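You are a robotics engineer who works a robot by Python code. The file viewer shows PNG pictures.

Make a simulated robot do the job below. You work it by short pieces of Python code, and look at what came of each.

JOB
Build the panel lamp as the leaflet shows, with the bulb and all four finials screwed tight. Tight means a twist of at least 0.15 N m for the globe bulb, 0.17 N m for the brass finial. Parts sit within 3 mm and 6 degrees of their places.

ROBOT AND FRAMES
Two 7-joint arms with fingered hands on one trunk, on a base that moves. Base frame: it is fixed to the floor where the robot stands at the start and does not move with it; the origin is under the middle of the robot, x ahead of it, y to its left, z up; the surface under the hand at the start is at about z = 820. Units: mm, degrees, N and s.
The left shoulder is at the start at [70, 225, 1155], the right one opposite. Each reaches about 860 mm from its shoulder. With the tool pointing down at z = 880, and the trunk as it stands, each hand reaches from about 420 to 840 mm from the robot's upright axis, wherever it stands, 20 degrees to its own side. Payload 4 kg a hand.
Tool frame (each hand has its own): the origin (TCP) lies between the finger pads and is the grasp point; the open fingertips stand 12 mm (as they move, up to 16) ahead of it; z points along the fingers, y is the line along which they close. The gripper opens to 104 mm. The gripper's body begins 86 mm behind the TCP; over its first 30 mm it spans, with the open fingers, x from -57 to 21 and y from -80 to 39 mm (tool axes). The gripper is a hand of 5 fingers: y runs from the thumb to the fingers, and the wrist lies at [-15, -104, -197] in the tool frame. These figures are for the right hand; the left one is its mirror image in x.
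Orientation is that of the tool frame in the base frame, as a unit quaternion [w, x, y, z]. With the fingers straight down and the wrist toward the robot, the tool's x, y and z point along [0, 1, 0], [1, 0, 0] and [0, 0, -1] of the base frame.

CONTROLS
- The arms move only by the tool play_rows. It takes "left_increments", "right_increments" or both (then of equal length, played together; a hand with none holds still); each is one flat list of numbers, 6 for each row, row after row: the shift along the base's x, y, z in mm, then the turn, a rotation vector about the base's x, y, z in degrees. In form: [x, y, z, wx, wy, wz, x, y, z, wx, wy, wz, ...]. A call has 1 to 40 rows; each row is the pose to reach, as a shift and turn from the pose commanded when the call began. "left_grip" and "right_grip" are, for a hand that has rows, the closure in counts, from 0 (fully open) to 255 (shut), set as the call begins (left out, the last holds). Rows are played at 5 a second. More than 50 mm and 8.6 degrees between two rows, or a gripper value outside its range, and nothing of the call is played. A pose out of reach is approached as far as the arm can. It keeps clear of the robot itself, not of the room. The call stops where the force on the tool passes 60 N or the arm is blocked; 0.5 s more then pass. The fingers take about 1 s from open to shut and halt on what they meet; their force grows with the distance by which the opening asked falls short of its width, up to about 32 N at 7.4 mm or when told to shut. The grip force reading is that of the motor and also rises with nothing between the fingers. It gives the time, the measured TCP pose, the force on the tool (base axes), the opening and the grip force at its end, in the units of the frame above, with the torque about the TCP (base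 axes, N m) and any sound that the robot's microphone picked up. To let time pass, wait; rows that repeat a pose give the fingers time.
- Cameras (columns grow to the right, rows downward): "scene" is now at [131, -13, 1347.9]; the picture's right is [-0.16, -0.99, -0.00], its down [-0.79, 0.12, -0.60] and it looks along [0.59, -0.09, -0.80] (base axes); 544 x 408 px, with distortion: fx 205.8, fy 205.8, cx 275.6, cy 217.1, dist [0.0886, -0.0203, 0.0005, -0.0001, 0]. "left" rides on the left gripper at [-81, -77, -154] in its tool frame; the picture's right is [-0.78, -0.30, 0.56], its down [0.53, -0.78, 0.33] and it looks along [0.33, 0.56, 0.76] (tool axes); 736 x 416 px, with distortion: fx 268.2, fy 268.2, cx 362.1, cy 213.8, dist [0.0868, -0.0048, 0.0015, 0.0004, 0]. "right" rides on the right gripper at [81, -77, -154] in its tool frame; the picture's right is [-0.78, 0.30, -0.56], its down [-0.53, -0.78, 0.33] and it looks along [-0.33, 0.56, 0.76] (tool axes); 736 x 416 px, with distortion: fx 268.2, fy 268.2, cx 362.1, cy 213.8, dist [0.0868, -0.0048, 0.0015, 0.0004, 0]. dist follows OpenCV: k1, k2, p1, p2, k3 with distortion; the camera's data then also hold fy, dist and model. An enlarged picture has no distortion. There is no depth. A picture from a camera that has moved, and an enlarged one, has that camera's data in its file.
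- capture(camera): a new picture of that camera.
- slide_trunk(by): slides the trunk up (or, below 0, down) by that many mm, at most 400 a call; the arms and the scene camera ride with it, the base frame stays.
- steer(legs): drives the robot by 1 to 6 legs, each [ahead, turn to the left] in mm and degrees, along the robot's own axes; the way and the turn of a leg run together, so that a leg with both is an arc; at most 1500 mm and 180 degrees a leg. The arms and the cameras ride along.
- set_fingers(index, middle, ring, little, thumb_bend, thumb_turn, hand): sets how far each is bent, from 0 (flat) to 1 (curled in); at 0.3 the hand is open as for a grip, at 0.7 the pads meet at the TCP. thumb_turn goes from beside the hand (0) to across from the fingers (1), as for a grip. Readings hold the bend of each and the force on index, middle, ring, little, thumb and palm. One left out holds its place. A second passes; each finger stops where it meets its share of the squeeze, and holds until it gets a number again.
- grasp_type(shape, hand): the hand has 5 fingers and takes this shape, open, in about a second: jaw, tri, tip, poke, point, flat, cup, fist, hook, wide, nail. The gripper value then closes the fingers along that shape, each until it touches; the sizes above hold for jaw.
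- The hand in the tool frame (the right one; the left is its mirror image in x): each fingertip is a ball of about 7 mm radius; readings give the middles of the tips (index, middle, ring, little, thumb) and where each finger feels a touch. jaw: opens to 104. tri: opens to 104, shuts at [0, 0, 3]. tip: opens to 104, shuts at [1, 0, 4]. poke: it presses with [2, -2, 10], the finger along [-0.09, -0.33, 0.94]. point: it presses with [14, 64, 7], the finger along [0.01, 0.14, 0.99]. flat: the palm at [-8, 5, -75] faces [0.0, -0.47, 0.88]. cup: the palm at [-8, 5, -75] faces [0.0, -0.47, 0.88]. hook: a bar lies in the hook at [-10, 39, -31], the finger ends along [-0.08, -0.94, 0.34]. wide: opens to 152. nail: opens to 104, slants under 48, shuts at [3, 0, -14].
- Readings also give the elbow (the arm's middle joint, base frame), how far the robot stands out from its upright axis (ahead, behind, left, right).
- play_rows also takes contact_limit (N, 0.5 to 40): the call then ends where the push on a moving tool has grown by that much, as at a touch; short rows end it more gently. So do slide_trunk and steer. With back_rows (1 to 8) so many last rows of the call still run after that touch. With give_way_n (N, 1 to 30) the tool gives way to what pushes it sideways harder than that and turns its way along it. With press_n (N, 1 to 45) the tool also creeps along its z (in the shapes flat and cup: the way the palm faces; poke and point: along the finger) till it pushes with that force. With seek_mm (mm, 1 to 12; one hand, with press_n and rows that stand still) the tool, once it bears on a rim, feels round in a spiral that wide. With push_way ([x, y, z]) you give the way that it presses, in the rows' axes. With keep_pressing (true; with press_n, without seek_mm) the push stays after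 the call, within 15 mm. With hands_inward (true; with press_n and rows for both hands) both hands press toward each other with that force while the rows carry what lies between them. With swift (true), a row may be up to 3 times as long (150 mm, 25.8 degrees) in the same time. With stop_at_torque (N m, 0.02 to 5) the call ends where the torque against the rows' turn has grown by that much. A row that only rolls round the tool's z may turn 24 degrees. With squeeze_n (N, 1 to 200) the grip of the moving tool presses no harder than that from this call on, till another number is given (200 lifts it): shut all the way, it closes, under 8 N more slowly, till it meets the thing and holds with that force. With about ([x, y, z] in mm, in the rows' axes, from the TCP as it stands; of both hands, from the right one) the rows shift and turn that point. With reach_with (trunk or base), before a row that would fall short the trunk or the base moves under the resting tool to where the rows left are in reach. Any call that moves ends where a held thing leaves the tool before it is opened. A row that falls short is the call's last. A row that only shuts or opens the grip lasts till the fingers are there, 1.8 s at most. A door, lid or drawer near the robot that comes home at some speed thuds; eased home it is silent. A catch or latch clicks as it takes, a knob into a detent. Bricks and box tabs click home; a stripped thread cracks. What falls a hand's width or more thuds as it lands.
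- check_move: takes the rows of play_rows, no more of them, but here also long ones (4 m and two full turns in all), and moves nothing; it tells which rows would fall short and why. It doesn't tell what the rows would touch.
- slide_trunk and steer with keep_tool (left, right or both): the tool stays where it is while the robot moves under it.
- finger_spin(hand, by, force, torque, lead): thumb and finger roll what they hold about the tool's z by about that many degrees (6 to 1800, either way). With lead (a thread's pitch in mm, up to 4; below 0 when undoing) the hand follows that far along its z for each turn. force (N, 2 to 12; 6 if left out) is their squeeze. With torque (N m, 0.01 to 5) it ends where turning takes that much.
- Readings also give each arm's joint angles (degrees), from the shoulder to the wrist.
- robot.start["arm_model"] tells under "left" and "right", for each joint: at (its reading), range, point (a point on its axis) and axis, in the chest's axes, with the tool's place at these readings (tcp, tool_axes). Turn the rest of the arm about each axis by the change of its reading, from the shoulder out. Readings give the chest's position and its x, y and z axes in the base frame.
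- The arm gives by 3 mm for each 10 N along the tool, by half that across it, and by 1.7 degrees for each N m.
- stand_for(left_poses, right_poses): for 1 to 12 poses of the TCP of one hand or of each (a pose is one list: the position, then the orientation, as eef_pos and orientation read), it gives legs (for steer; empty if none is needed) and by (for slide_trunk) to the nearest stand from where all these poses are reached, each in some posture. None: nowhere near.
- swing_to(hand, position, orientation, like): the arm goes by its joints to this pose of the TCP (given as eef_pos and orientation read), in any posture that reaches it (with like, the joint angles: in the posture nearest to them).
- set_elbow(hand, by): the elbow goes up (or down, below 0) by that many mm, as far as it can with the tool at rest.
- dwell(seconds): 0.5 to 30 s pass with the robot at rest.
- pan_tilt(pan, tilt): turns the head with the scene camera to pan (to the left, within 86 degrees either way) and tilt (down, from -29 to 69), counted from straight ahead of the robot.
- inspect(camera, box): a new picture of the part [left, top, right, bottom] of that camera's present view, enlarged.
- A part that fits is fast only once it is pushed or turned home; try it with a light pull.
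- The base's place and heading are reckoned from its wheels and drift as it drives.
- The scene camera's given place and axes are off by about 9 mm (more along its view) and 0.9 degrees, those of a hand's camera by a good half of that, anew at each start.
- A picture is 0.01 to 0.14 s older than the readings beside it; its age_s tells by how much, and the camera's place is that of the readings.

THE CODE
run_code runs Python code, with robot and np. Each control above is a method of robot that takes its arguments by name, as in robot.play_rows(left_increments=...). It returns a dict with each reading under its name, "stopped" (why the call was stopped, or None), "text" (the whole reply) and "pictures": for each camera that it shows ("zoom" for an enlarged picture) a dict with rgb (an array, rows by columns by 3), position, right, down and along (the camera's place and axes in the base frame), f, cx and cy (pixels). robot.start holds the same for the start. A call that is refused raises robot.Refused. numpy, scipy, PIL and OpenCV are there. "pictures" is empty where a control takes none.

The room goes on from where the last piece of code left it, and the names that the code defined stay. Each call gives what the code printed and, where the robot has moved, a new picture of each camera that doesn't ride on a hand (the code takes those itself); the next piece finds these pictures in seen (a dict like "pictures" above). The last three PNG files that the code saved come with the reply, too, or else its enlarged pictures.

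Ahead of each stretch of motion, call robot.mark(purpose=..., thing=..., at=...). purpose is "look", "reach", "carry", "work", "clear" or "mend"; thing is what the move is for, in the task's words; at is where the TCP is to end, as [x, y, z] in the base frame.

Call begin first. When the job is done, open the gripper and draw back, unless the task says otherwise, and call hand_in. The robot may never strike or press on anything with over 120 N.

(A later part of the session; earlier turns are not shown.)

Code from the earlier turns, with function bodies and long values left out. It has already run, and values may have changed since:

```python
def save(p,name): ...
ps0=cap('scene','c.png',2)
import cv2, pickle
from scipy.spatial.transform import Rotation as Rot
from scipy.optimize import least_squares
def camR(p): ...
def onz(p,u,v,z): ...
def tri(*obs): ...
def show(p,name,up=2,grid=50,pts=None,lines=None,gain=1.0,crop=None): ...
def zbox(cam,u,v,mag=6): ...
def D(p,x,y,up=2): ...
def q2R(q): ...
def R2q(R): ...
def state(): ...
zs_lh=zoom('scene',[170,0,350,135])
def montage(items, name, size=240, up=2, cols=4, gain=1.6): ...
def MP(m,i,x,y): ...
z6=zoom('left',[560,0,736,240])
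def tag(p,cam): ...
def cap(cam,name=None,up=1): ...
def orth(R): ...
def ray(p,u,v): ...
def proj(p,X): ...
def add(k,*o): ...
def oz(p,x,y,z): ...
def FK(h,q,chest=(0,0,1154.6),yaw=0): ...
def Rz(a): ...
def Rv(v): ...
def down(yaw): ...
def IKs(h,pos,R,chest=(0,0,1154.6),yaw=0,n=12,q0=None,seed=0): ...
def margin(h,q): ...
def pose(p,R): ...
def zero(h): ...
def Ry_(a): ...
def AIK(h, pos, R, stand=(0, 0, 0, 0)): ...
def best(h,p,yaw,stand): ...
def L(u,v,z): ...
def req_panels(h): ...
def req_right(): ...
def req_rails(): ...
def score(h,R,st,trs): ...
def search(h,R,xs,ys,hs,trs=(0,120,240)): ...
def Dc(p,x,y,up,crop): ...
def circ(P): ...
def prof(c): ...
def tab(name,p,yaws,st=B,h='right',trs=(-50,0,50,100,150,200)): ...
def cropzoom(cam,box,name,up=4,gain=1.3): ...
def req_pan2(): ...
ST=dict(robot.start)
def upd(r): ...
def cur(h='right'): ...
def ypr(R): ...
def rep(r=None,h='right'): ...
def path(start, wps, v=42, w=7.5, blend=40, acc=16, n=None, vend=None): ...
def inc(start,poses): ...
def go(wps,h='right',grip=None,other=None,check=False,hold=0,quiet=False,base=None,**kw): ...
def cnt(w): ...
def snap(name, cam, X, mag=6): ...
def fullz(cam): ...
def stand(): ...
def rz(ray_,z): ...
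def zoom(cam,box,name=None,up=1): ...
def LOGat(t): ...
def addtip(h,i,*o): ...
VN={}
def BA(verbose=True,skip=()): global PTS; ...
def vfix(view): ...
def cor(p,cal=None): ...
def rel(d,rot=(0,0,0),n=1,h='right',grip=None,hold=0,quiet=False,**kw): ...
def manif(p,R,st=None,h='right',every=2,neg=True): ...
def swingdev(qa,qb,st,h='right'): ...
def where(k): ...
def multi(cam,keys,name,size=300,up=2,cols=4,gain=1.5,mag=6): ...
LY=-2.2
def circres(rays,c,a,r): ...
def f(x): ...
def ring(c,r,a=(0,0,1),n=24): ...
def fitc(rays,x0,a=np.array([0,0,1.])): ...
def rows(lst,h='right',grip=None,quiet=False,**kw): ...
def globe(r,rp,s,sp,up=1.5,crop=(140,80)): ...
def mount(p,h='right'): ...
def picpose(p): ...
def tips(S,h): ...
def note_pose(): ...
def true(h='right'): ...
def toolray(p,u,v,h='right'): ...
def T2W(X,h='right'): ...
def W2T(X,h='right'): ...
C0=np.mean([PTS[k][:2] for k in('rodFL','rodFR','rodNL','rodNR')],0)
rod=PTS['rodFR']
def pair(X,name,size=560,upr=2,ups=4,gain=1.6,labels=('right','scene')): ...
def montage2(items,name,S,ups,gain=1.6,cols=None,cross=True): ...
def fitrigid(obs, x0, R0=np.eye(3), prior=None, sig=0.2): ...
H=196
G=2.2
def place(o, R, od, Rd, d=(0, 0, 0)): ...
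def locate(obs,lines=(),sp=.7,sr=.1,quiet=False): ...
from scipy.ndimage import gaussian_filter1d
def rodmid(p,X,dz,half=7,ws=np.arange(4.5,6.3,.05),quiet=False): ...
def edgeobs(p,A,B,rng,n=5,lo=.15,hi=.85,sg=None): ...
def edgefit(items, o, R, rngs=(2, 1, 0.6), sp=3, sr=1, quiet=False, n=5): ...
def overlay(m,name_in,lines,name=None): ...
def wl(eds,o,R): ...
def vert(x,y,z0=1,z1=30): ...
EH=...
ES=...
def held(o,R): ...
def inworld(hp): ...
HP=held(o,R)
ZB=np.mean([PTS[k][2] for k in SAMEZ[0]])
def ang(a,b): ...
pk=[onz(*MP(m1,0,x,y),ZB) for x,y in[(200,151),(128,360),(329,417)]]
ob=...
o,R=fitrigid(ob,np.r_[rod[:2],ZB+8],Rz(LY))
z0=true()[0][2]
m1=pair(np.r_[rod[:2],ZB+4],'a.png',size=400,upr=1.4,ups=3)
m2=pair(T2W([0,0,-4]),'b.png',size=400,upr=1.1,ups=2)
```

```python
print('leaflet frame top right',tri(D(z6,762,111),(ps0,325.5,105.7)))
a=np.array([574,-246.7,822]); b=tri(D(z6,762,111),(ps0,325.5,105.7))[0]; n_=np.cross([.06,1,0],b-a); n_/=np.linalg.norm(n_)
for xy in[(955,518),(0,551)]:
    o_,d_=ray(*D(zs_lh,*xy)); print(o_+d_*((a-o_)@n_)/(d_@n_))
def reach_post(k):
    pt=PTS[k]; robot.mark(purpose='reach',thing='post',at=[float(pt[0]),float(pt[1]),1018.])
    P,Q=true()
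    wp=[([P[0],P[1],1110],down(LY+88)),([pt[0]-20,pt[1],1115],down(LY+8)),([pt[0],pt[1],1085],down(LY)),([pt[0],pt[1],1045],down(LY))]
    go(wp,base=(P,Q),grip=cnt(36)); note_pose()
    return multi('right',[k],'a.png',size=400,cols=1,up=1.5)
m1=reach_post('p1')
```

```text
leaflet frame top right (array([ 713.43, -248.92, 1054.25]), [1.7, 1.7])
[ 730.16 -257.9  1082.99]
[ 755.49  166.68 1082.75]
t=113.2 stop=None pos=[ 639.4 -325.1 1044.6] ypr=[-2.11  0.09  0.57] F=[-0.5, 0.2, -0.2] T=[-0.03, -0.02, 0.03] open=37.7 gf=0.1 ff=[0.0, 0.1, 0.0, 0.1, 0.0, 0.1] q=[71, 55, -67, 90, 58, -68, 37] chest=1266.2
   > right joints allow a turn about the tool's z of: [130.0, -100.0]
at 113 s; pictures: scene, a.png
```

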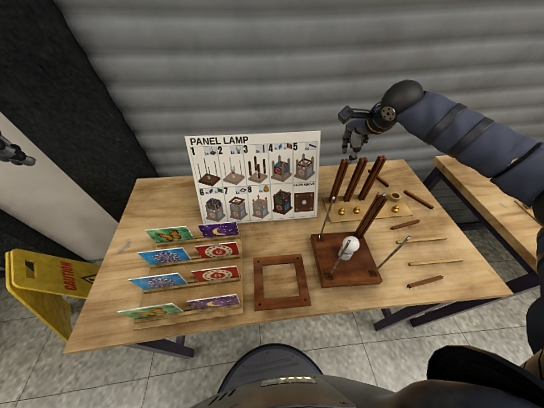

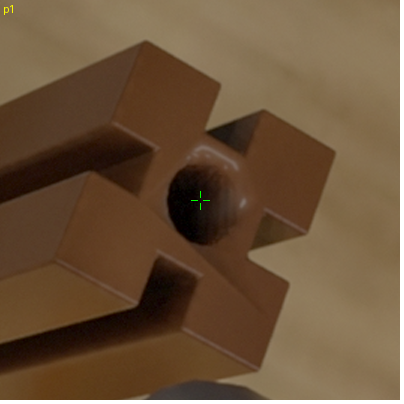

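```python
def grab_post(k,xy,rodk,sq=5,pre=None):
    global rod,m1,m2
    locate([(k,MP(m1,0,*xy))])
    go([(PTS[k]+[0,0,-7],down(LY))],base=true(),v=15,quiet=True)
    rel([0,0,0],grip=255,squeeze_n=sq,hold=4); print(ST['right_fingertips'])
    if ST['right_opening']<3 or ST['right_opening']>22: return
    rod=PTS[rodk]; robot.mark(purpose='carry',thing='post',at=[float(rod[0]),float(rod[1]),1038.])
    p0,R0=true(); mid=p0*.55+rod*.45
    wp=[(p0+[0,0,110],down(LY)),([p0[0]-50,p0[1],1280],down(LY+35)),([rod[0],rod[1],1285],down(LY+90)),([rod[0],rod[1],1257],down(LY+90))]
    r=go(wp,check=True,base=true())
    if 'every row is in reach' not in r['text']: return
    go(wp,base=true(),v=38); note_pose(); print(ST['right_fingertips'])
    m1=pair(rod+[0,0,6],'a.png'); m2=pair(T2W([0,0,-4]),'b.png',upr=1.6,ups=2)
grab_post('p1',(203,202),'rodFL')
```

```text
view ('right', 113.2) [ 0.06  0.25 -0.09  0.   -0.    0.  ] res [0.02]
t=116.3 stop=None pos=[ 638.3 -324.6 1019.5] ypr=[-1.94 -0.08 -0.08] F=[0.1, 0.1, 0.7] T=[-0.01, 0.03, -0.03] open=14.1 gf=4.9 ff=[4.0, 0.0, 0.0, 0.1, 4.6, 0.1] q=[68, 55, -67, 91, 56, -65, 39] chest=1266.2
   > right joints allow a turn about the tool's z of: [130.0, -100.0]
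[[1.4, 11.6, 3.3], [-9.0, -4.1, -55.1], [-25.2, -7.2, -63.1], [-35.7, -7.3, -69.3], [-0.3, -14.5, 2.5]]
18 rows: every row is in reach
right fingertips at the last pose, as now bent (base frame): [[463.0, -204.0, 1253.0], [472.0, -220.0, 1312.0], [488.0, -224.0, 1320.0], [499.0, -225.0, 1325.0], [463.0, -230.0, 1254.0]]
t=120.4 stop=None pos=[ 465.2 -215.9 1256.9] ypr=[87.25  0.    0.  ] F=[0.4, 1.1, -0.9] T=[0.0, -0.01, 0.0] open=14.6 gf=2.6 ff=[2.1, 0.0, 0.1, 0.0, 3.1, 0.1] q=[86, 52, -48, 96, 116, -99, -32] chest=1262.7
   > right joints allow a turn about the tool's z of: [230.0, -110.0]
[[0.8, 13.2, 4.7], [-7.4, -3.1, -54.0], [-24.9, -6.6, -61.5], [-35.3, -6.4, -65.7], [1.0, -15.7, 3.0]]
at 120 s; pictures: scene, a.png, b.png
```

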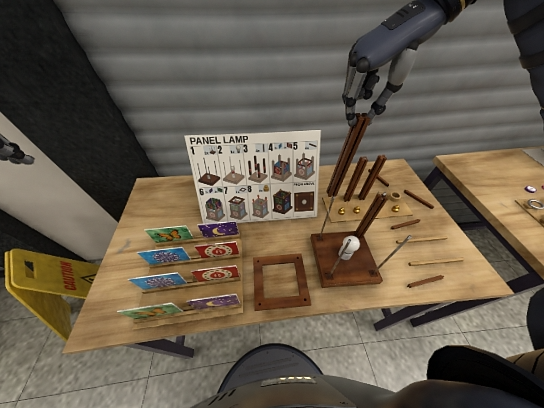

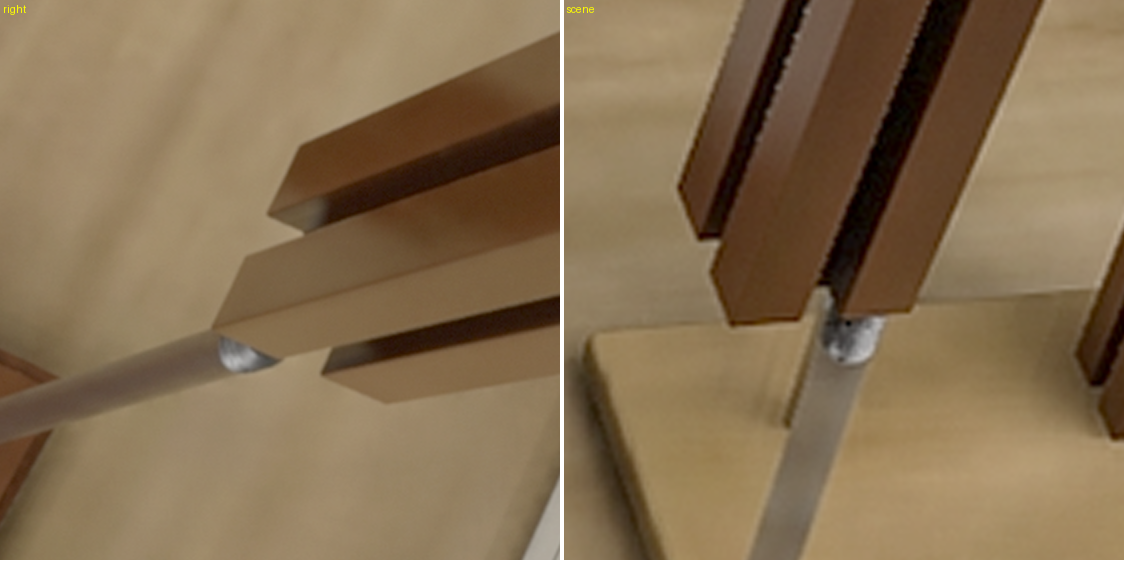

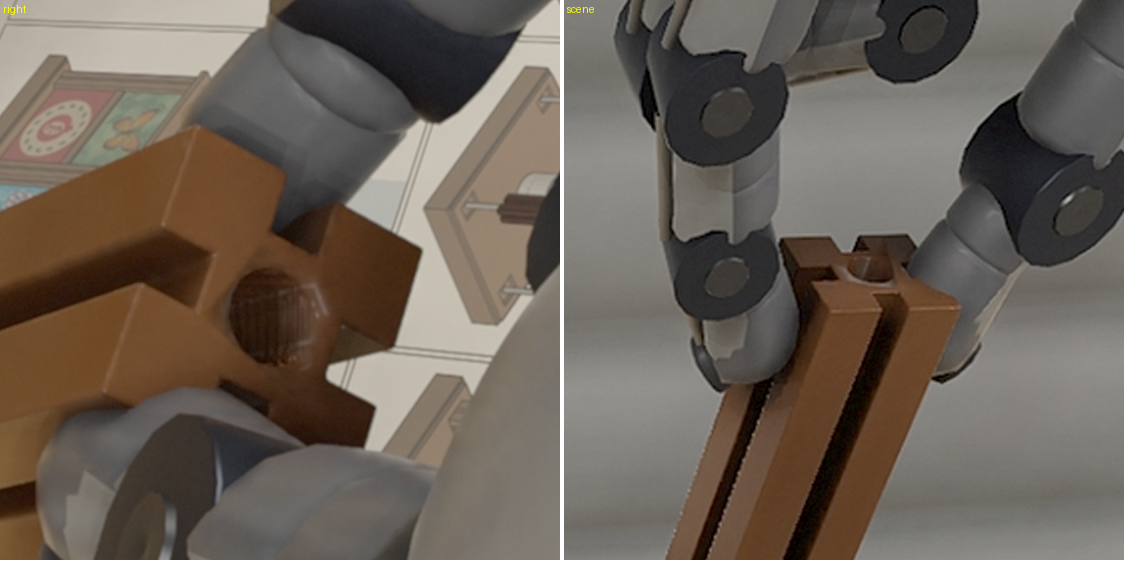

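```python
HB=[(-10,10),(-10,G),(-10,-G),(-10,-10),(-G,-10),(G,-10),(10,-10)]
SB=[(10,10),(G,10),(-G,10),(-10,10),(-10,G),(-10,-G),(-10,-10)]
HT=[(-10,10),(-10,G),(-10,-G),(-10,-10),(10,10),(10,G)]
STt=[(-10,10),(-10,G),(-10,-G),(-10,-10)]
def postfit(rodk,hb,sb,ht,st,hdz=(20,30,40,50),sdz=(15,20,30),extra=()):
    global HP
    ph,psn=m1[0][0],m1[1][0]
    for p in(ph,psn): VN.pop(p['view'],None)
    lh=[(rodk,rodmid(ph,rod,dz,ws=[5.3])) for dz in hdz]; ls=[(rodk,rodmid(psn,rod,dz,ws=[5.3])) for dz in sdz]
    locate(list(extra),lh); locate([],ls)
    ob=[((*m,0),MP(m1,0,*q)) for m,q in zip(HB,hb) if q]+[((*m,0),MP(m1,1,*q)) for m,q in zip(SB,sb) if q]
    ot=[((*m,H),MP(m2,0,*q)) for m,q in zip(HT,ht) if q]+[((*m,H),MP(m2,1,*q)) for m,q in zip(STt,st) if q]
    o,R=fitrigid(ob+ot,rod+[0,0,8],Rz(LY)); o2,_=fitrigid(ob,o,R,prior=lambda x:x[3:]/0.1)
    print('foot-rod',o-rod,o2-rod,'top in tool',W2T(o+R@[0,0,H]),'foot in tool',W2T(o)); HP=held(o2,R); return o2,R
o,R=postfit('rodFL',[(301,144),(267,214),(246,257),(212,329),(280,360),(321,375),(388,404)],[(678,188),(698,240),(710,271),(730,326),(801,320),(841,315),(913,311)],
 [(194,126),(163,227),(141,283),(103,392),(422,250),(395,348)],[(831,313),(881,310),(909,309),(958,307)])
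```

```text
rod dz 20 off mm -3.28 width 5.30 score 2.30
  rod dz 30 off mm 0.33 width 5.30 score 0.77
  rod dz 40 off mm 0.38 width 5.30 score 0.66
  rod dz 50 off mm 0.08 width 5.30 score 0.53
  rod dz 15 off mm -2.26 width 5.30 score 4.30
  rod dz 20 off mm -2.33 width 5.30 score 4.37
  rod dz 30 off mm -2.43 width 5.30 score 6.70
view ('right', 120.4) [ 1.19  4.58  0.   -0.27 -0.56 -0.  ] res [4.78 1.87 1.77 1.02]
view ('scene', 120.4) [ 1.08  1.73 -0.    0.02 -0.01  0.03] res [0.12 0.01 0.19]
fit [ 470.69 -209.39 1067.26    1.79   -1.88    3.36] res [1.73 1.52 1.31 1.28 0.86 0.91 0.62 1.79 1.37 1.28 1.02 1.2  1.13 1.54 0.6  0.83 0.92 1.01 0.29 0.19 0.93 0.73 0.66 0.52]
fit [ 470.84 -209.69 1066.13   -0.01   -0.01    0.04] res [1.97 1.83 1.6  1.65 1.17 1.24 0.87 1.34 0.91 0.79 0.44 0.6  0.55 0.97]
foot-rod [7.4  6.37 7.  ] [7.55 6.07 5.87] top in tool [ 0.51 -3.96 -5.93] foot in tool [ -3.52   3.6  189.88]
at 120 s; pictures: none, as the robot has not moved
```

```python
for p in(m1[0][0],m1[1][0]): VN.pop(p['view'],None)
m3=multi('scene',['rodNL','rodNR','NL-+','NR--','FL++','hFR','hNR','p2'],'a.png',size=296,up=4)
m4=multi('right',['rodNL','NL--','NL++','FL-+','FL--','hFR','hNR','rodFR'],'b.png',size=296,up=2)
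```

```text
at 120 s; pictures: a.png, b.png
```

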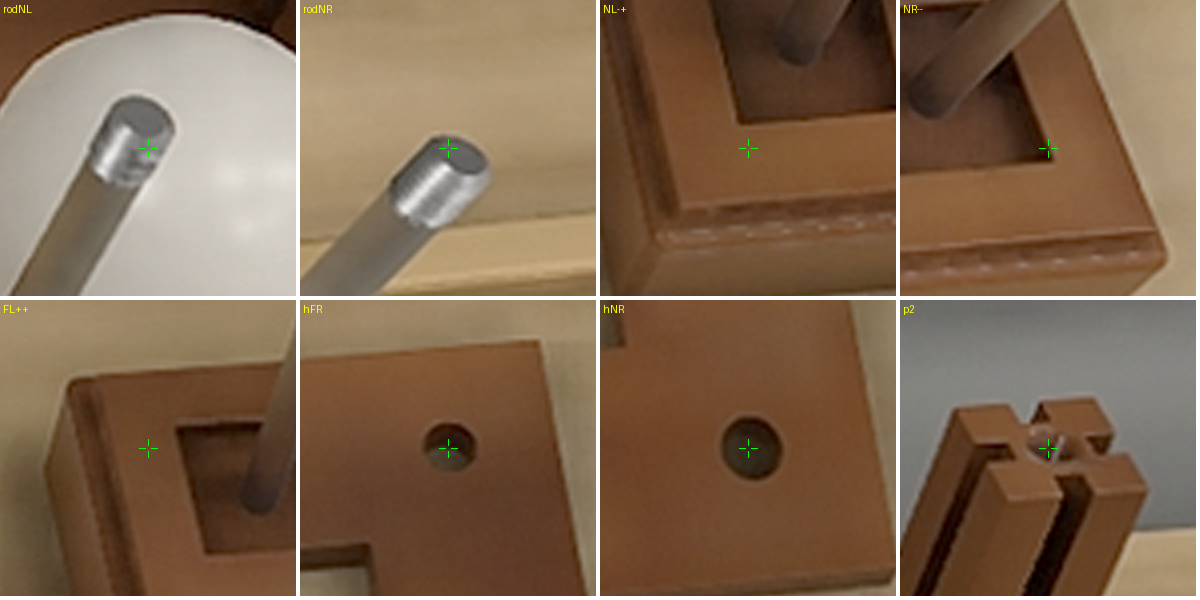

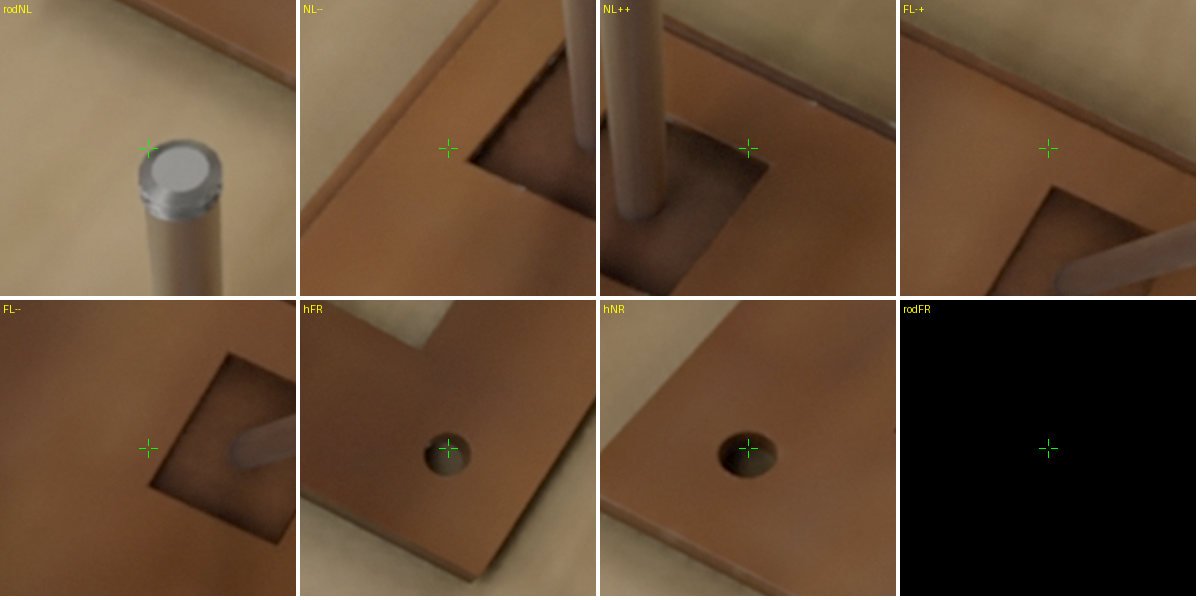

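```python
ZR=1060.26; PK=10.35
LM={}
for n,(u,v) in dict(FL=(65,65),FR=(65,-65),NL=(-65,65),NR=(-65,-65)).items():
    LM['rod'+n]=np.array([u,v,ZR])
    for sx,a in((1,'+'),(-1,'-')):
        for sy,b in((1,'+'),(-1,'-')): LM[n+a+b]=np.array([u+sx*PK,v+sy*PK,ZB])
def setlamp(x,y,yaw):
    global C0,LY
    C0=np.array([x,y]); LY=yaw
    for k,m in LM.items(): PTS[k]=L(*m)
def lampfit(obs,lines=(),fixed=()):
    # obs on lamp points, fixed: obs on still landmarks; solves lamp pose and the views' small errors
    views=sorted({o[0]['view'] for _,o in list(obs)+list(fixed)+list(lines)}); x0=np.r_[C0,LY,np.zeros(6*len(views))]
    sv=np.concatenate([[.25,.25,.25,.02,.02,.02] if v[0]=='scene' else [.7,.7,.7,.1,.1,.1] for v in views])
    def f(x):
        setlamp(*x[:3]); r=[]
        for i,v in enumerate(views): VN[v]=x[3+6*i:9+6*i]
        for k,ob in list(obs)+list(fixed):
            o,d=ray(*ob); X=where(k) if isinstance(k,str) else L(*k); r+=list(np.cross(X-o,d)/0.2)
        for k,ob in lines:
            o,d=ray(*ob); n=np.cross(d,[0,0,1]); r+=[(where(k)-o)@n/np.linalg.norm(n)/0.1,0,0]
        return np.r_[r,x[3:]/sv]
    s=least_squares(f,x0,loss='soft_l1'); f(s.x)
    print('lamp',s.x[:3],'views',[(v,VN[v]) for v in views],'res',np.linalg.norm(s.fun[:-len(sv)].reshape(-1,3),axis=1)*.2)
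TRAYY=-2.2
lampfit([('rodNL',MP(m3,0,139,119)),('rodNR',MP(m3,1,453,158)),('NL-+',MP(m3,2,739,124)),('NR--',MP(m3,3,1053,160)),('FL++',MP(m3,4,177,428)),('FL-+',MP(m3,4,206,554)),
 ('rodNL',MP(m4,0,181,168)),('NL--',MP(m4,1,467,160)),('NL++',MP(m4,2,770,168)),('FL-+',MP(m4,3,1052,186)),('FL--',MP(m4,4,148,485)),('FL+-',MP(m4,4,277,545))],
 fixed=[('hFR',MP(m3,5,450,447)),('hNR',MP(m3,6,751,448)),('hFR',MP(m4,5,448,454)),('hNR',MP(m4,6,748,455))])
rod=PTS['rodFL']
def postfit(rodk,hb,sb,ht,st,hl,sdz=(15,20,30),extra=()):
    global HP
    ph,psn=m1[0][0],m1[1][0]
    for p in(ph,psn): VN.pop(p['view'],None)
    lh=[(rodk,MP(m1,0,*q)) for q in hl]; ls=[(rodk,rodmid(psn,rod,dz,ws=[5.3])) for dz in sdz]
    locate(list(extra),lh); locate([],ls)
    ob=[((*m,0),MP(m1,0,*q)) for m,q in zip(HB,hb) if q]+[((*m,0),MP(m1,1,*q)) for m,q in zip(SB,sb) if q]
    ot=[((*m,H),MP(m2,0,*q)) for m,q in zip(HT,ht) if q]+[((*m,H),MP(m2,1,*q)) for m,q in zip(STt,st) if q]
    o,R=fitrigid(ob+ot,rod+[0,0,8],Rz(LY)); o2,_=fitrigid(ob,o,R,prior=lambda x:x[3:]/0.1)
    print('foot-rod',o-rod,o2-rod,'top in tool',W2T(o+R@[0,0,H]),'foot in tool',W2T(o)); HP=held(o2,R); return o2,R
o,R=postfit('rodFL',[(301,144),(267,214),(246,257),(212,329),(280,360),(321,375),(388,404)],[(678,188),(698,240),(710,271),(730,326),(801,320),(841,315),(913,311)],
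 [(194,126),(163,227),(141,283),(103,392),(422,250),(395,348)],[(831,313),(881,310),(909,309),(958,307)],[(100,390),(200,360)],extra=[('rodNL',MP(m4,0,181,168)),('FL--',MP(m4,4,148,485))])
```

```text
lamp [ 395.81 -280.24   -4.03] views [(('right', 120.4), array([-0.17, -0.11,  0.02,  0.14,  0.03,  0.04])), (('scene', 120.4), array([-0.07,  0.04, -0.1 ,  0.03, -0.01, -0.  ]))] res [0.29 0.44 0.27 0.48 0.22 0.08 0.13 0.17 0.33 0.16 0.1  0.02 0.06 0.09 0.07 0.06]
  rod dz 15 off mm 0.38 width 5.30 score 4.15
  rod dz 20 off mm 0.33 width 5.30 score 3.86
  rod dz 30 off mm 0.17 width 5.30 score 6.36
view ('right', 120.4) [-0.45  0.4  -0.39  0.06 -0.01  0.08] res [0.16 0.04 0.02 0.12]
view ('scene', 120.4) [-0.14 -0.23 -0.   -0.   -0.   -0.  ] res [0.18 0.08 0.25]
fit [ 468.48 -212.2  1066.38    2.     -1.52    3.67] res [0.37 0.28 0.25 0.33 0.03 0.14 0.21 0.55 0.26 0.23 0.11 0.16 0.17 0.16 0.25 0.15 0.2  0.27 0.42 0.25 0.36 0.25 0.23 0.44]
fit [ 468.59 -212.22 1066.15   -0.      0.01   -0.01] res [0.29 0.25 0.18 0.33 0.06 0.2  0.26 0.53 0.26 0.23 0.02 0.07 0.17 0.07]
foot-rod [3.26 7.77 6.12] [3.37 7.75 5.89] top in tool [-0.09 -3.24 -5.45] foot in tool [ -4.75   3.95 190.36]
at 120 s; pictures: none, as the robot has not moved
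```

```python
def recheck(rodk,hdz=(35,45,55),sdz=(15,20,30)):
    global m1,o,R
    note_pose(); m1=pair(rod+[0,0,6],'a.png'); ph,psn=m1[0][0],m1[1][0]
    lh=[(rodk,rodmid(ph,rod,dz,half=4.5,ws=[5.3])) for dz in hdz]; ls=[(rodk,rodmid(psn,rod,dz,half=4.5,ws=[5.3])) for dz in sdz]
    locate([],lh); locate([],ls)
    o,R=edgefit([(ph,EH),(psn,ES)],*inworld(HP),sr=.3); print('foot-rod',o-rod,np.degrees(Rot.from_matrix(R@Rz(-LY)).as_rotvec()))
    overlay(m1,'a.png',[wl(EH,o,R)+[(rod,rod-[0,0,80])],wl(ES,o,R)+[(rod,rod-[0,0,80])]])
go([place(o,R,rod+[0,0,3.5],Rz(LY))],base=true(),v=10,w=3,hold=1); print(ST['right_fingertips'])
recheck('rodFL')
```

```text
t=121.3 stop=None pos=[ 464.9 -216.4 1255.6] ypr=[83.92 -1.64  1.47] F=[0.1, -0.2, -0.1] T=[0.01, -0.01, 0.01] open=13.9 gf=3.1 ff=[2.1, 0.1, 0.1, 0.1, 3.0, 0.0] q=[87, 52, -50, 96, 115, -99, -29] chest=1262.7
   > right joints allow a turn about the tool's z of: [220.0, -100.0]
[[0.8, 13.2, 4.7], [-7.4, -3.1, -54.0], [-24.9, -6.6, -61.5], [-35.3, -6.4, -65.7], [1.0, -15.7, 3.0]]
  rod dz 35 off mm -0.35 width 5.30 score 1.03
  rod dz 45 off mm -0.15 width 5.30 score 1.59
  rod dz 55 off mm -0.28 width 5.30 score 2.58
  rod dz 15 off mm 0.25 width 5.30 score 4.01
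  rod dz 20 off mm 0.17 width 5.30 score 3.96
  rod dz 30 off mm 0.08 width 5.30 score 7.05
view ('right', 121.3) [-0.12  0.19 -0.    0.01  0.   -0.  ] res [0.19 0.22 0.04]
view ('scene', 121.3) [-0.08 -0.13  0.    0.   -0.   -0.  ] res [0.16 0.02 0.17]
edgefit shift [-2.83  0.23  0.08  0.08  0.89 -1.95] n 110 median 0.1 out 12
foot-rod [-1.39  2.36  2.91] [ 0.49  0.66 -1.51]
at 121 s; pictures: scene, a.png
```

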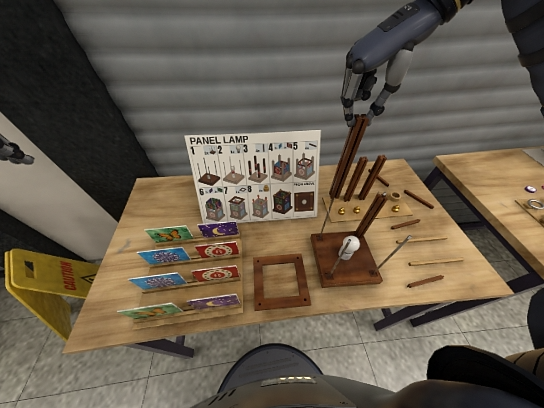

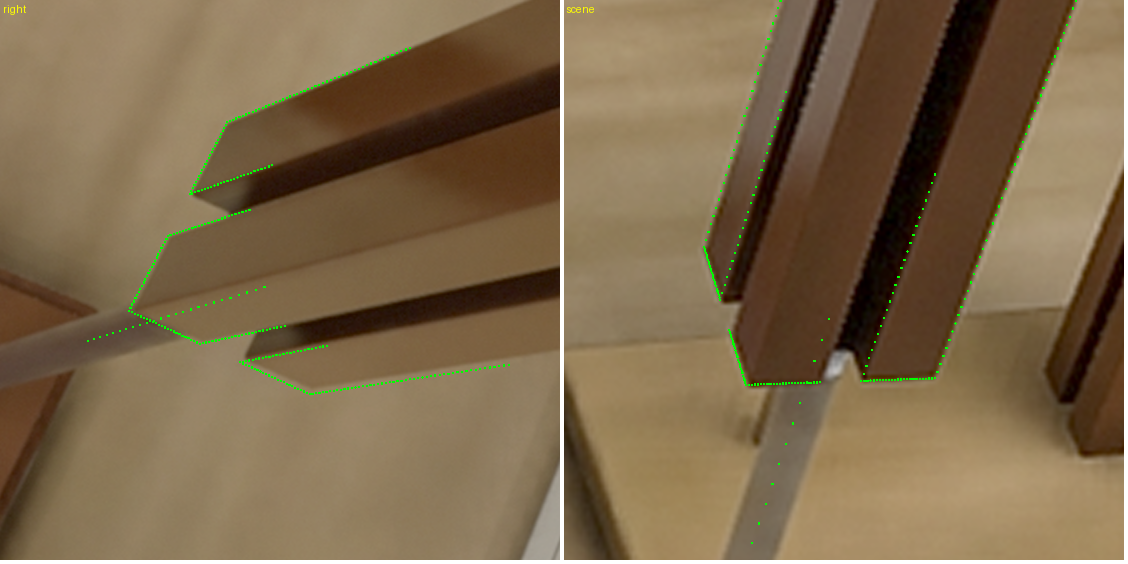

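```python
HP=held(o,R); d=rod-o
rel([d[0],d[1],-0.5],n=2,hold=1); recheck('rodFL')
```

```text
t=122.0 stop=None pos=[ 465.9 -218.8 1254.4] ypr=[83.92 -1.64  1.47] F=[0.5, -0.4, -1.3] T=[-0.01, -0.02, 0.02] open=13.8 gf=3.1 ff=[2.2, 0.0, 0.0, 0.0, 3.1, 0.0] q=[87, 52, -49, 96, 115, -99, -30] chest=1262.7
   > right joints allow a turn about the tool's z of: [220.0, -90.0]
  rod dz 35 off mm -1.34 width 5.30 score 1.23
  rod dz 45 off mm 1.62 width 5.30 score 0.82
  rod dz 55 off mm 1.75 width 5.30 score 0.74
  rod dz 15 off mm 0.14 width 5.30 score 3.90
  rod dz 20 off mm 0.18 width 5.30 score 3.94
  rod dz 30 off mm -0.02 width 5.30 score 6.80
view ('right', 122.0) [ 1.67  2.43 -0.   -0.23 -0.41  0.  ] res [3.75 1.8  1.91]
view ('scene', 122.0) [-0.05 -0.08  0.    0.   -0.   -0.  ] res [0.09 0.16 0.24]
edgefit shift [ 0.77  0.91 -0.35 -0.1   0.06  1.42] n 77 median 0.11 out 7
foot-rod [1.52 3.88 3.52] [ 0.2   0.36 -0.17]
at 122 s; pictures: scene, a.png
```

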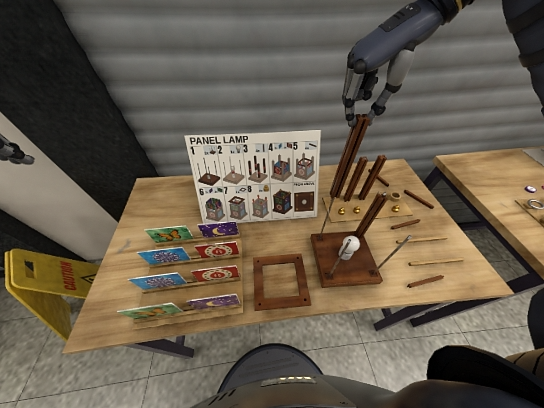

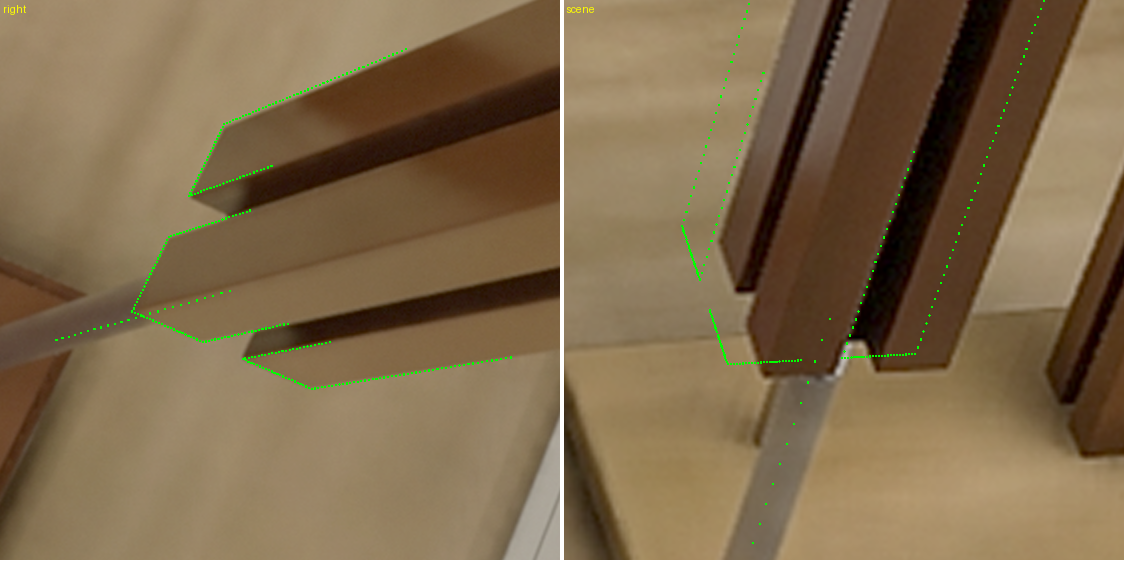

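```python
def rodline(p,X,dzs,half=2.5,w=5.3):
    a=np.sqrt(np.asarray(p['rgb']).astype('float32'))*16; S=np.arange(-8,8,.04); Gs=[];info=[]
    for dz in dzs:
        Y=X+[0,0,-dz]; c=proj(p,Y); t=proj(p,Y+[0,0,-1])-c; t/=np.linalg.norm(t); n=np.array([-t[1],t[0]])
        if not(20<c[0]<a.shape[1]-20 and 20<c[1]<a.shape[0]-20): continue
        o,d=ray(p,*c); s=np.cross(d,[0,0,1]); s/=np.linalg.norm(s); k=abs((proj(p,Y+s)-c)@n)
        Pm=(c+(S*k)[:,None,None]*n+np.arange(-4,4.1,1)[None,:,None]*t).astype('float32')
        pr=cv2.remap(a,Pm[...,0],Pm[...,1],cv2.INTER_LINEAR).mean(1)
        Gs.append(np.linalg.norm(gaussian_filter1d(pr,.9/k/.04,axis=0,order=1),axis=1)/(k*.04)); info.append((dz,c,n,k))
    best_=(0,0,0); offs=np.arange(-half,half,.04)
    for sl in np.arange(-.003,.0031,.0005):
        sc=sum(np.sqrt(np.interp(offs+sl*(i[0]-dzs[0])-w/2,S,g)*np.interp(offs+sl*(i[0]-dzs[0])+w/2,S,g)) for g,i in zip(Gs,info))*np.exp(-.5*(sl/.008)**2)
        j=np.argmax(sc)
        if sc[j]>best_[0]: best_=(sc[j],offs[j],sl)
    print('  rodline off %.2f slope %.4f score %.1f n %d'%(best_[1],best_[2],best_[0]/len(Gs),len(Gs)))
    return [(p,*(c+n*k*(best_[1]+best_[2]*(dz-dzs[0])))) for dz,c,n,k in(info[0],info[len(info)//2])]
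def recheck(rodk,hdz=np.arange(36,190,6),sdz=np.arange(16,50,4),rngs=(3,1.5,1,.6)):
    global m1,o,R
    note_pose(); m1=pair(rod+[0,0,6],'a.png'); ph,psn=m1[0][0],m1[1][0]
    for p in(ph,psn): VN.pop(p['view'],None)
    lh=[(rodk,q) for q in rodline(ph,rod,hdz)]; ls=[(rodk,q) for q in rodline(psn,rod,sdz)]
    locate([],lh); locate([],ls)
    o,R=edgefit([(ph,EH),(psn,ES)],*inworld(HP),sr=.3,rngs=rngs); print('foot-rod',o-rod,np.degrees(Rot.from_matrix(R@Rz(-LY)).as_rotvec()))
    overlay(m1,'a.png',[wl(EH,o,R)+[(rod,rod-[0,0,120])],wl(ES,o,R)+[(rod,rod-[0,0,80])]])
recheck('rodFL')
```

```text
rodline off 2.30 slope 0.0005 score 10.1 n 26
  rodline off -0.02 slope 0.0000 score 19.1 n 9
view ('right', 122.0) [ 1.07 -1.47 -0.   -0.08 -0.06  0.  ] res [0.14 0.07]
view ('scene', 122.0) [ 0.01  0.01  0.    0.   -0.    0.  ] res [0. 0.]
edgefit shift [ 0.9   0.95 -1.23  0.16  0.04  0.55] n 110 median 0.11 out 0
foot-rod [-0.11  0.53  2.66] [ 0.6   0.7  -1.03]
at 122 s; pictures: a.png
```

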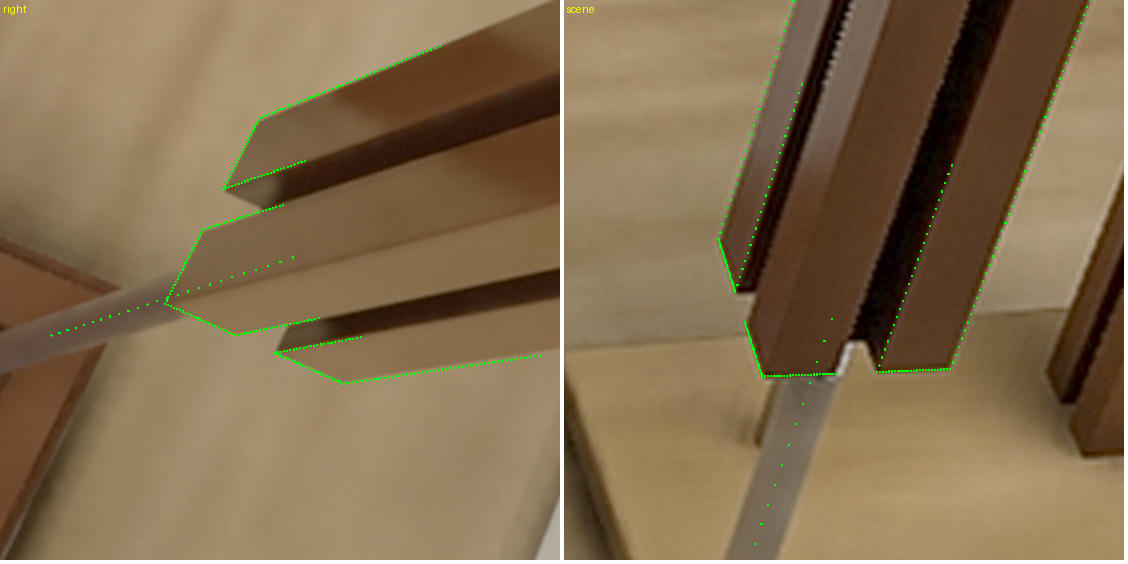

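```python
def thread_post():
    global m1,m2
    d=rod-o; top=o+R@[0,0,H]; dt=(rod-top)[:2]; gap=o[2]-rod[2]
    r=rows([[d[0],d[1],-z] for z in(.5,2.5,4.5,7,10,14,19,24)],contact_limit=2.0)
    if r['stopped']: note_pose(); m1=pair(rod+[0,0,3],'a.png'); return False
    dz=(o[2]-24)-(ZB+7); e=dt-d[:2]; print('top shift',e,'down',dz)
    P,Q=cur(); go([(P+[e[0]*.8,e[1]*.8,-dz*.4],Q),(P+[e[0],e[1],-dz],Q)],v=25); note_pose(); print(ST['right_fingertips'])
    m1=pair(np.r_[rod[:2],ZB+4],'a.png'); m2=pair(T2W([0,0,-4]),'b.png',upr=1.6,ups=3); return True
thread_post()
```

```text
t=124.1 stop=None pos=[ 464.6 -220.7 1230. ] ypr=[83.92 -1.64  1.47] F=[0.2, -0.2, -0.9] T=[0.01, -0.01, 0.01] open=13.8 gf=2.6 ff=[2.1, 0.1, 0.0, 0.0, 3.1, 0.0] q=[83, 54, -49, 99, 114, -97, -31] chest=1262.8
   > right joints allow a turn about the tool's z of: [220.0, -120.0]
top shift [-2.36  2.07] down 179.8491606280204
t=126.4 stop=None pos=[ 464.3 -217.3 1049.2] ypr=[84.03 -1.65  1.46] F=[2.2, 0.1, 0.3] T=[0.02, 0.0, 0.0] open=13.9 gf=3.4 ff=[2.6, 0.0, 0.1, 0.1, 3.5, 0.0] q=[62, 60, -56, 107, 104, -76, -42] chest=1262.7
   > right joints allow a turn about the tool's z of: [180.0, -150.0]
[[0.8, 13.2, 4.7], [-7.4, -3.1, -54.0], [-24.9, -6.6, -61.5], [-35.7, -7.2, -67.0], [-0.9, -13.7, 3.7]]
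at 126 s; pictures: scene, a.png, b.png
```

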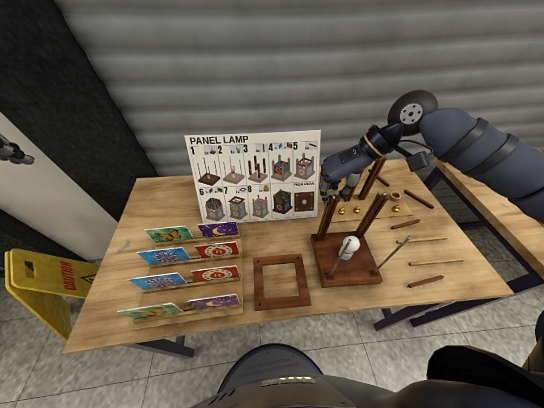

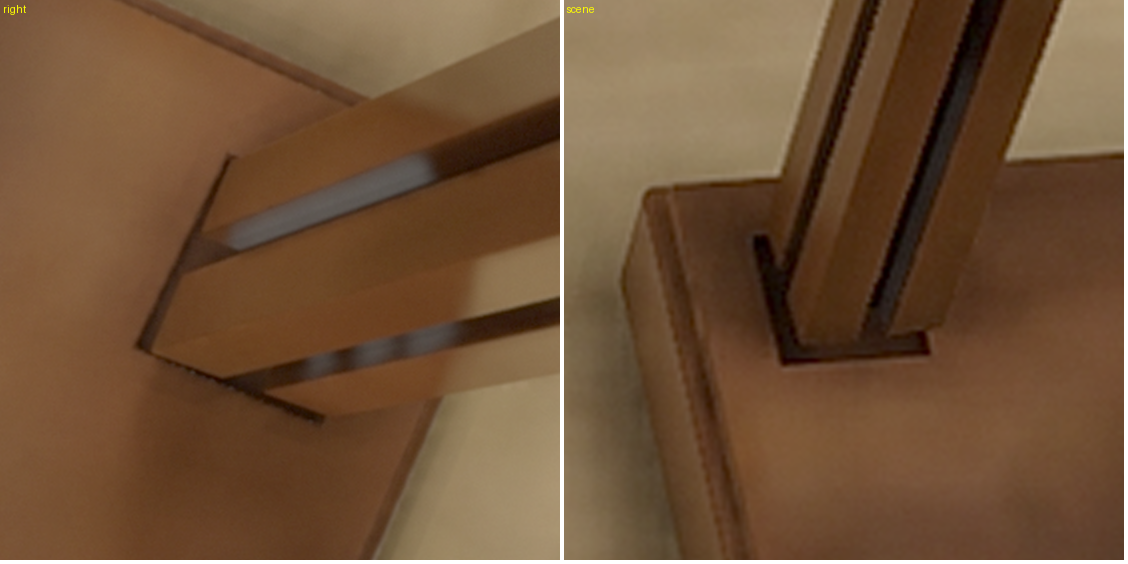

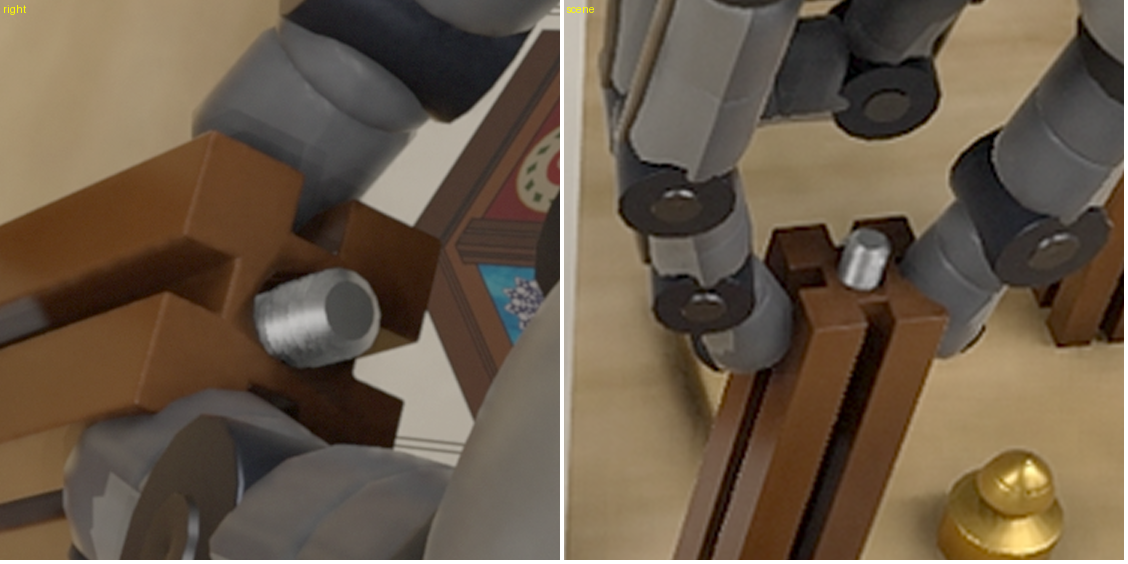

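```python
def seatfit(n,hp,hb,sp,ht,st,tiph,tips_):
    # pocket corners in hand view (-+,--,+-), foot corners, pocket corners in scene (++,-+,--), top corners, rod tips
    fx=[(n+c,MP(m1,0,*q)) for c,q in zip(('-+','--','+-'),hp) if q]+[(n+c,MP(m1,1,*q)) for c,q in zip(('++','-+','--'),sp) if q]
    locate([a for a in fx if a[1][0]['cam']=='right']+[('rod'+n,MP(m2,0,*tiph))],sp=1.2,sr=.3); locate([a for a in fx if a[1][0]['cam']=='scene']+[('rod'+n,MP(m2,1,*tips_))])
    pk=[onz(*MP(m1,0,*q),ZB) for q in hp]; print('pocket yaw',ang(pk[1],pk[0])-90,ang(pk[1],pk[2]),'lamp',LY)
    ob=[((*m,0),MP(m1,0,*q)) for m,q in zip(HB,hb) if q]+[((*m,H),MP(m2,0,*q)) for m,q in zip(HT,ht) if q]+[((*m,H),MP(m2,1,*q)) for m,q in zip(STt,st) if q]
    o,R=fitrigid(ob,np.r_[rod[:2],ZB+8],Rz(LY)); print('foot',o-np.r_[rod[:2],ZB],'top',o+R@[0,0,H]-rod); return o,R
o,R=seatfit('FL',[(229,154),(135,347),(324,423)],[(237,160),(204,231),(186,273),(153,350),(221,378),(262,393),(331,418)],[(754,236),(782,365),(930,353)],
 [(212,130),(184,237),(166,293),(135,405),(442,241),(420,340)],[(814,328),(866,323),(896,320),(948,316)],(350,312),(871,241))
```

```text
view ('right', 126.4) [-1.03  0.37 -1.19  0.03 -0.17 -0.16] res [0.08 0.21 0.26 0.06]
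view ('scene', 126.4) [ 0.14  0.09 -0.62  0.   -0.01  0.  ] res [0.21 0.24 0.09 0.23]
pocket yaw -4.311222776734553 -3.3359709145236964 lamp -4.033959569171919
fit [ 464.63 -220.67  858.55   -0.26    0.03    2.31] res [0.32 0.18 0.21 0.19 0.27 0.23 0.41 0.42 0.37 0.2  0.11 0.49 0.44 0.5  0.5  0.52 0.51]
foot [-0.59 -0.7   6.48] top [-0.49  0.18 -5.71]
at 126 s; pictures: none, as the robot has not moved
```

```python
def seat(dyaw,dx=0,dy=0):
    global m1
    z0=true()[0][2]
    rows([[dx,dy,-1.5,0,0,dyaw/2],[dx,dy,-3,0,0,dyaw]]+[[dx,dy,-z,0,0,dyaw] for z in(5,7,9,11,13,15)],contact_limit=2.5); note_pose(); print('down by',z0-true()[0][2])
    m1=pair(np.r_[rod[:2],ZB+4],'a.png',size=400,upr=1.4,ups=3)
seat(-2.1,0.7,0)
```

```text
t=128.5 stop=stopped in row 8 (right hand): the force on the tool changed by as much as was asked; the commanded pose now lies on the row's line, as far along as the tool got pos=[ 464.8 -217.1 1039.7] ypr=[81.74 -1.61  1.61] F=[0.8, 0.5, 0.3] T=[0.07, 0.01, 0.0] open=15.3 gf=5.1 ff=[4.8, 0.1, 0.1, 0.0, 6.2, 0.1] q=[60, 61, -56, 108, 102, -74, -41] chest=1262.6
   > right joints allow a turn about the tool's z of: [180.0, -150.0]
   > stopped in row 8 (right hand): the force on the tool changed by as much as was asked; the commanded pose now lies on the row's line, as far along as the tool got
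down by 9.593053076196384
at 129 s; pictures: scene, a.png
```

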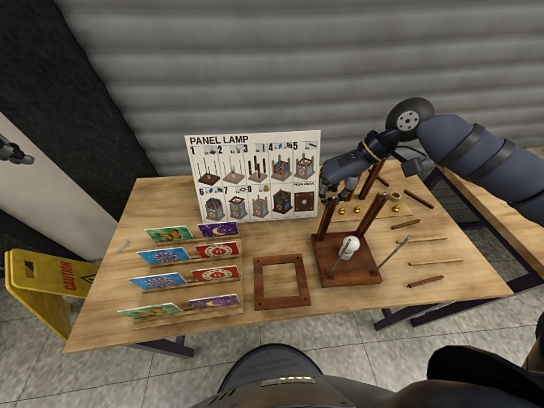

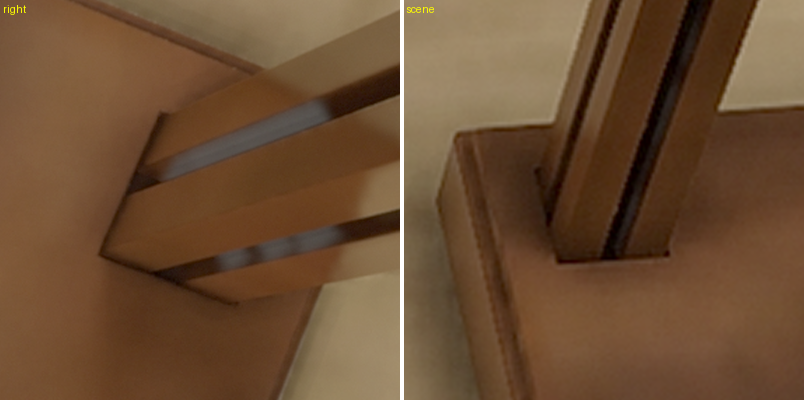

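```python
def release_post():
    robot.mark(purpose='clear',thing='post',at=[float(rod[0]),float(rod[1]),1110.])
    rel([0,0,0],grip=cnt(38),quiet=True); print('open',ST['right_opening'])
def reach_post(k):
    pt=PTS[k]; robot.mark(purpose='reach',thing='post',at=[float(pt[0]),float(pt[1]),1018.])
    P,Q=true()
    wp=[([P[0],P[1],1110],down(LY+88)),([pt[0]-20,pt[1],1115],down(TRAYY+8)),([pt[0],pt[1],1085],down(TRAYY)),([pt[0],pt[1],1045],down(TRAYY))]
    go(wp,base=(P,Q),grip=cnt(36)); note_pose()
    return multi('right',[k],'a.png',size=400,cols=1,up=1.5)
def grab_post(k,xy,rodk,sq=7,zhi=1280):
    global rod,m1,m2
    locate([(k,MP(m1,0,*xy))],sp=1.0)
    go([(PTS[k]+[0,0,-7],down(TRAYY))],base=true(),v=15,quiet=True)
    rel([0,0,0],grip=255,squeeze_n=sq,hold=3); print(ST['right_fingertips'])
    if ST['right_opening']<3 or ST['right_opening']>22: return
    rod=PTS[rodk]; robot.mark(purpose='carry',thing='post',at=[float(rod[0]),float(rod[1]),1038.])
    p0,R0=true()
    wp=[(p0+[0,0,110],down(TRAYY)),([p0[0]-60,p0[1],zhi],down(LY+30)),([rod[0],rod[1],zhi],down(LY+90)),([rod[0],rod[1],1257],down(LY+90))]
    r=go(wp,check=True,base=true())
    if 'every row is in reach' not in r['text']: return
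    go(wp,base=true(),v=38); note_pose(); print(ST['right_fingertips'])
    m1=pair(rod+[0,0,6],'a.png'); m2=pair(T2W([0,0,-4]),'b.png',upr=1.6,ups=2)
release_post(); m1=reach_post('p3')
m3=multi('scene',['rodNL','rodNR','NL-+','NR--'],'b.png',size=280,up=4)
```

```text
open 39.9
t=133.9 stop=None pos=[ 635.1 -443.5 1045.2] ypr=[-1.94 -0.07  0.41] F=[0.2, -0.4, 0.2] T=[0.01, -0.01, -0.01] open=37.6 gf=0.0 ff=[0.0, 0.1, 0.0, 0.1, 0.1, 0.0] q=[66, 62, -58, 80, 67, -63, 18] chest=1261.5
   > right joints allow a turn about the tool's z of: [130.0, -70.0]
at 134 s; pictures: scene, a.png, b.png
```

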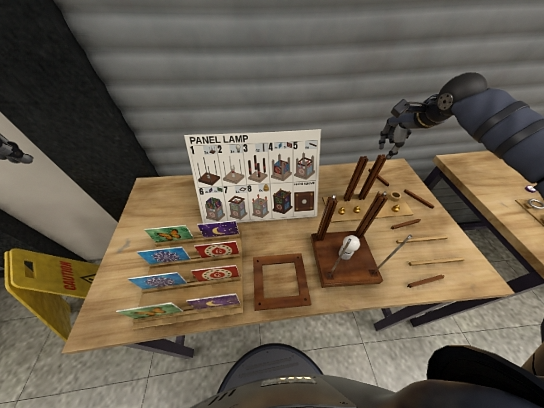

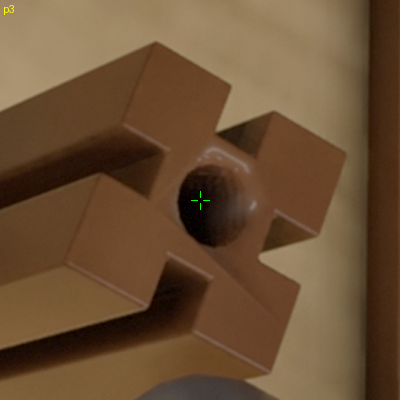

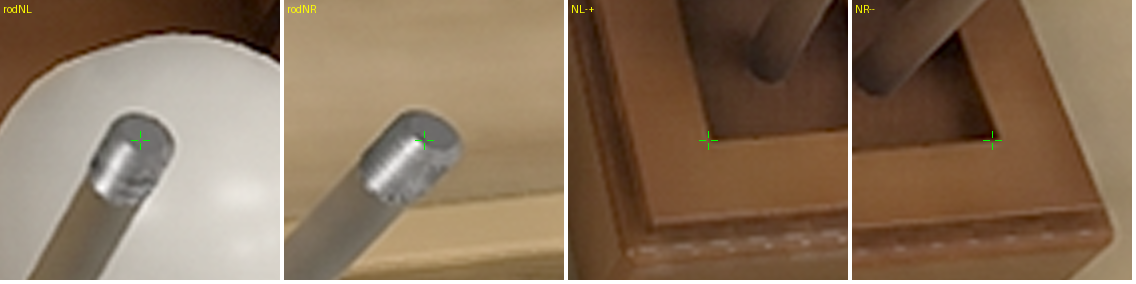

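```python
grab_post('p3',(213,204),'rodNR',zhi=1275)
```

```text
view ('right', 133.9) [-0.03  0.95 -0.44  0.    0.    0.  ] res [0.04]
t=137.3 stop=None pos=[ 634.8 -446.1 1019.8] ypr=[-2.43 -0.09 -0.24] F=[0.0, -0.2, -0.6] T=[0.01, 0.0, 0.0] open=14.3 gf=7.8 ff=[6.0, 0.0, 0.0, 0.0, 9.3, 0.0] q=[63, 63, -58, 80, 65, -59, 19] chest=1261.5
   > right joints allow a turn about the tool's z of: [130.0, -70.0]
[[1.4, 8.8, 3.2], [-8.7, -2.8, -56.0], [-24.8, -6.8, -64.3], [-36.0, -7.1, -69.1], [-0.1, -16.4, 1.9]]
18 rows: every row is in reach
right fingertips at the last pose, as now bent (base frame): [[327.0, -332.0, 1254.0], [336.0, -344.0, 1313.0], [352.0, -349.0, 1321.0], [363.0, -350.0, 1326.0], [326.0, -357.0, 1255.0]]
t=141.6 stop=None pos=[ 324.7 -340.2 1256.1] ypr=[86.22 -0.23  0.12] F=[0.0, 0.3, -0.2] T=[-0.02, 0.01, 0.03] open=14.2 gf=7.1 ff=[13.2, 0.0, 0.0, 0.0, 8.5, 0.0] q=[72, 86, -34, 112, 135, -101, -44] chest=1265.2
   > right joints allow a turn about the tool's z of: [100.0, -30.0]
[[2.4, 8.8, 3.1], [-9.1, -2.3, -57.5], [-24.9, -5.2, -64.4], [-37.2, -5.0, -70.1], [1.1, -14.1, 2.6]]
at 142 s; pictures: scene, a.png, b.png
```

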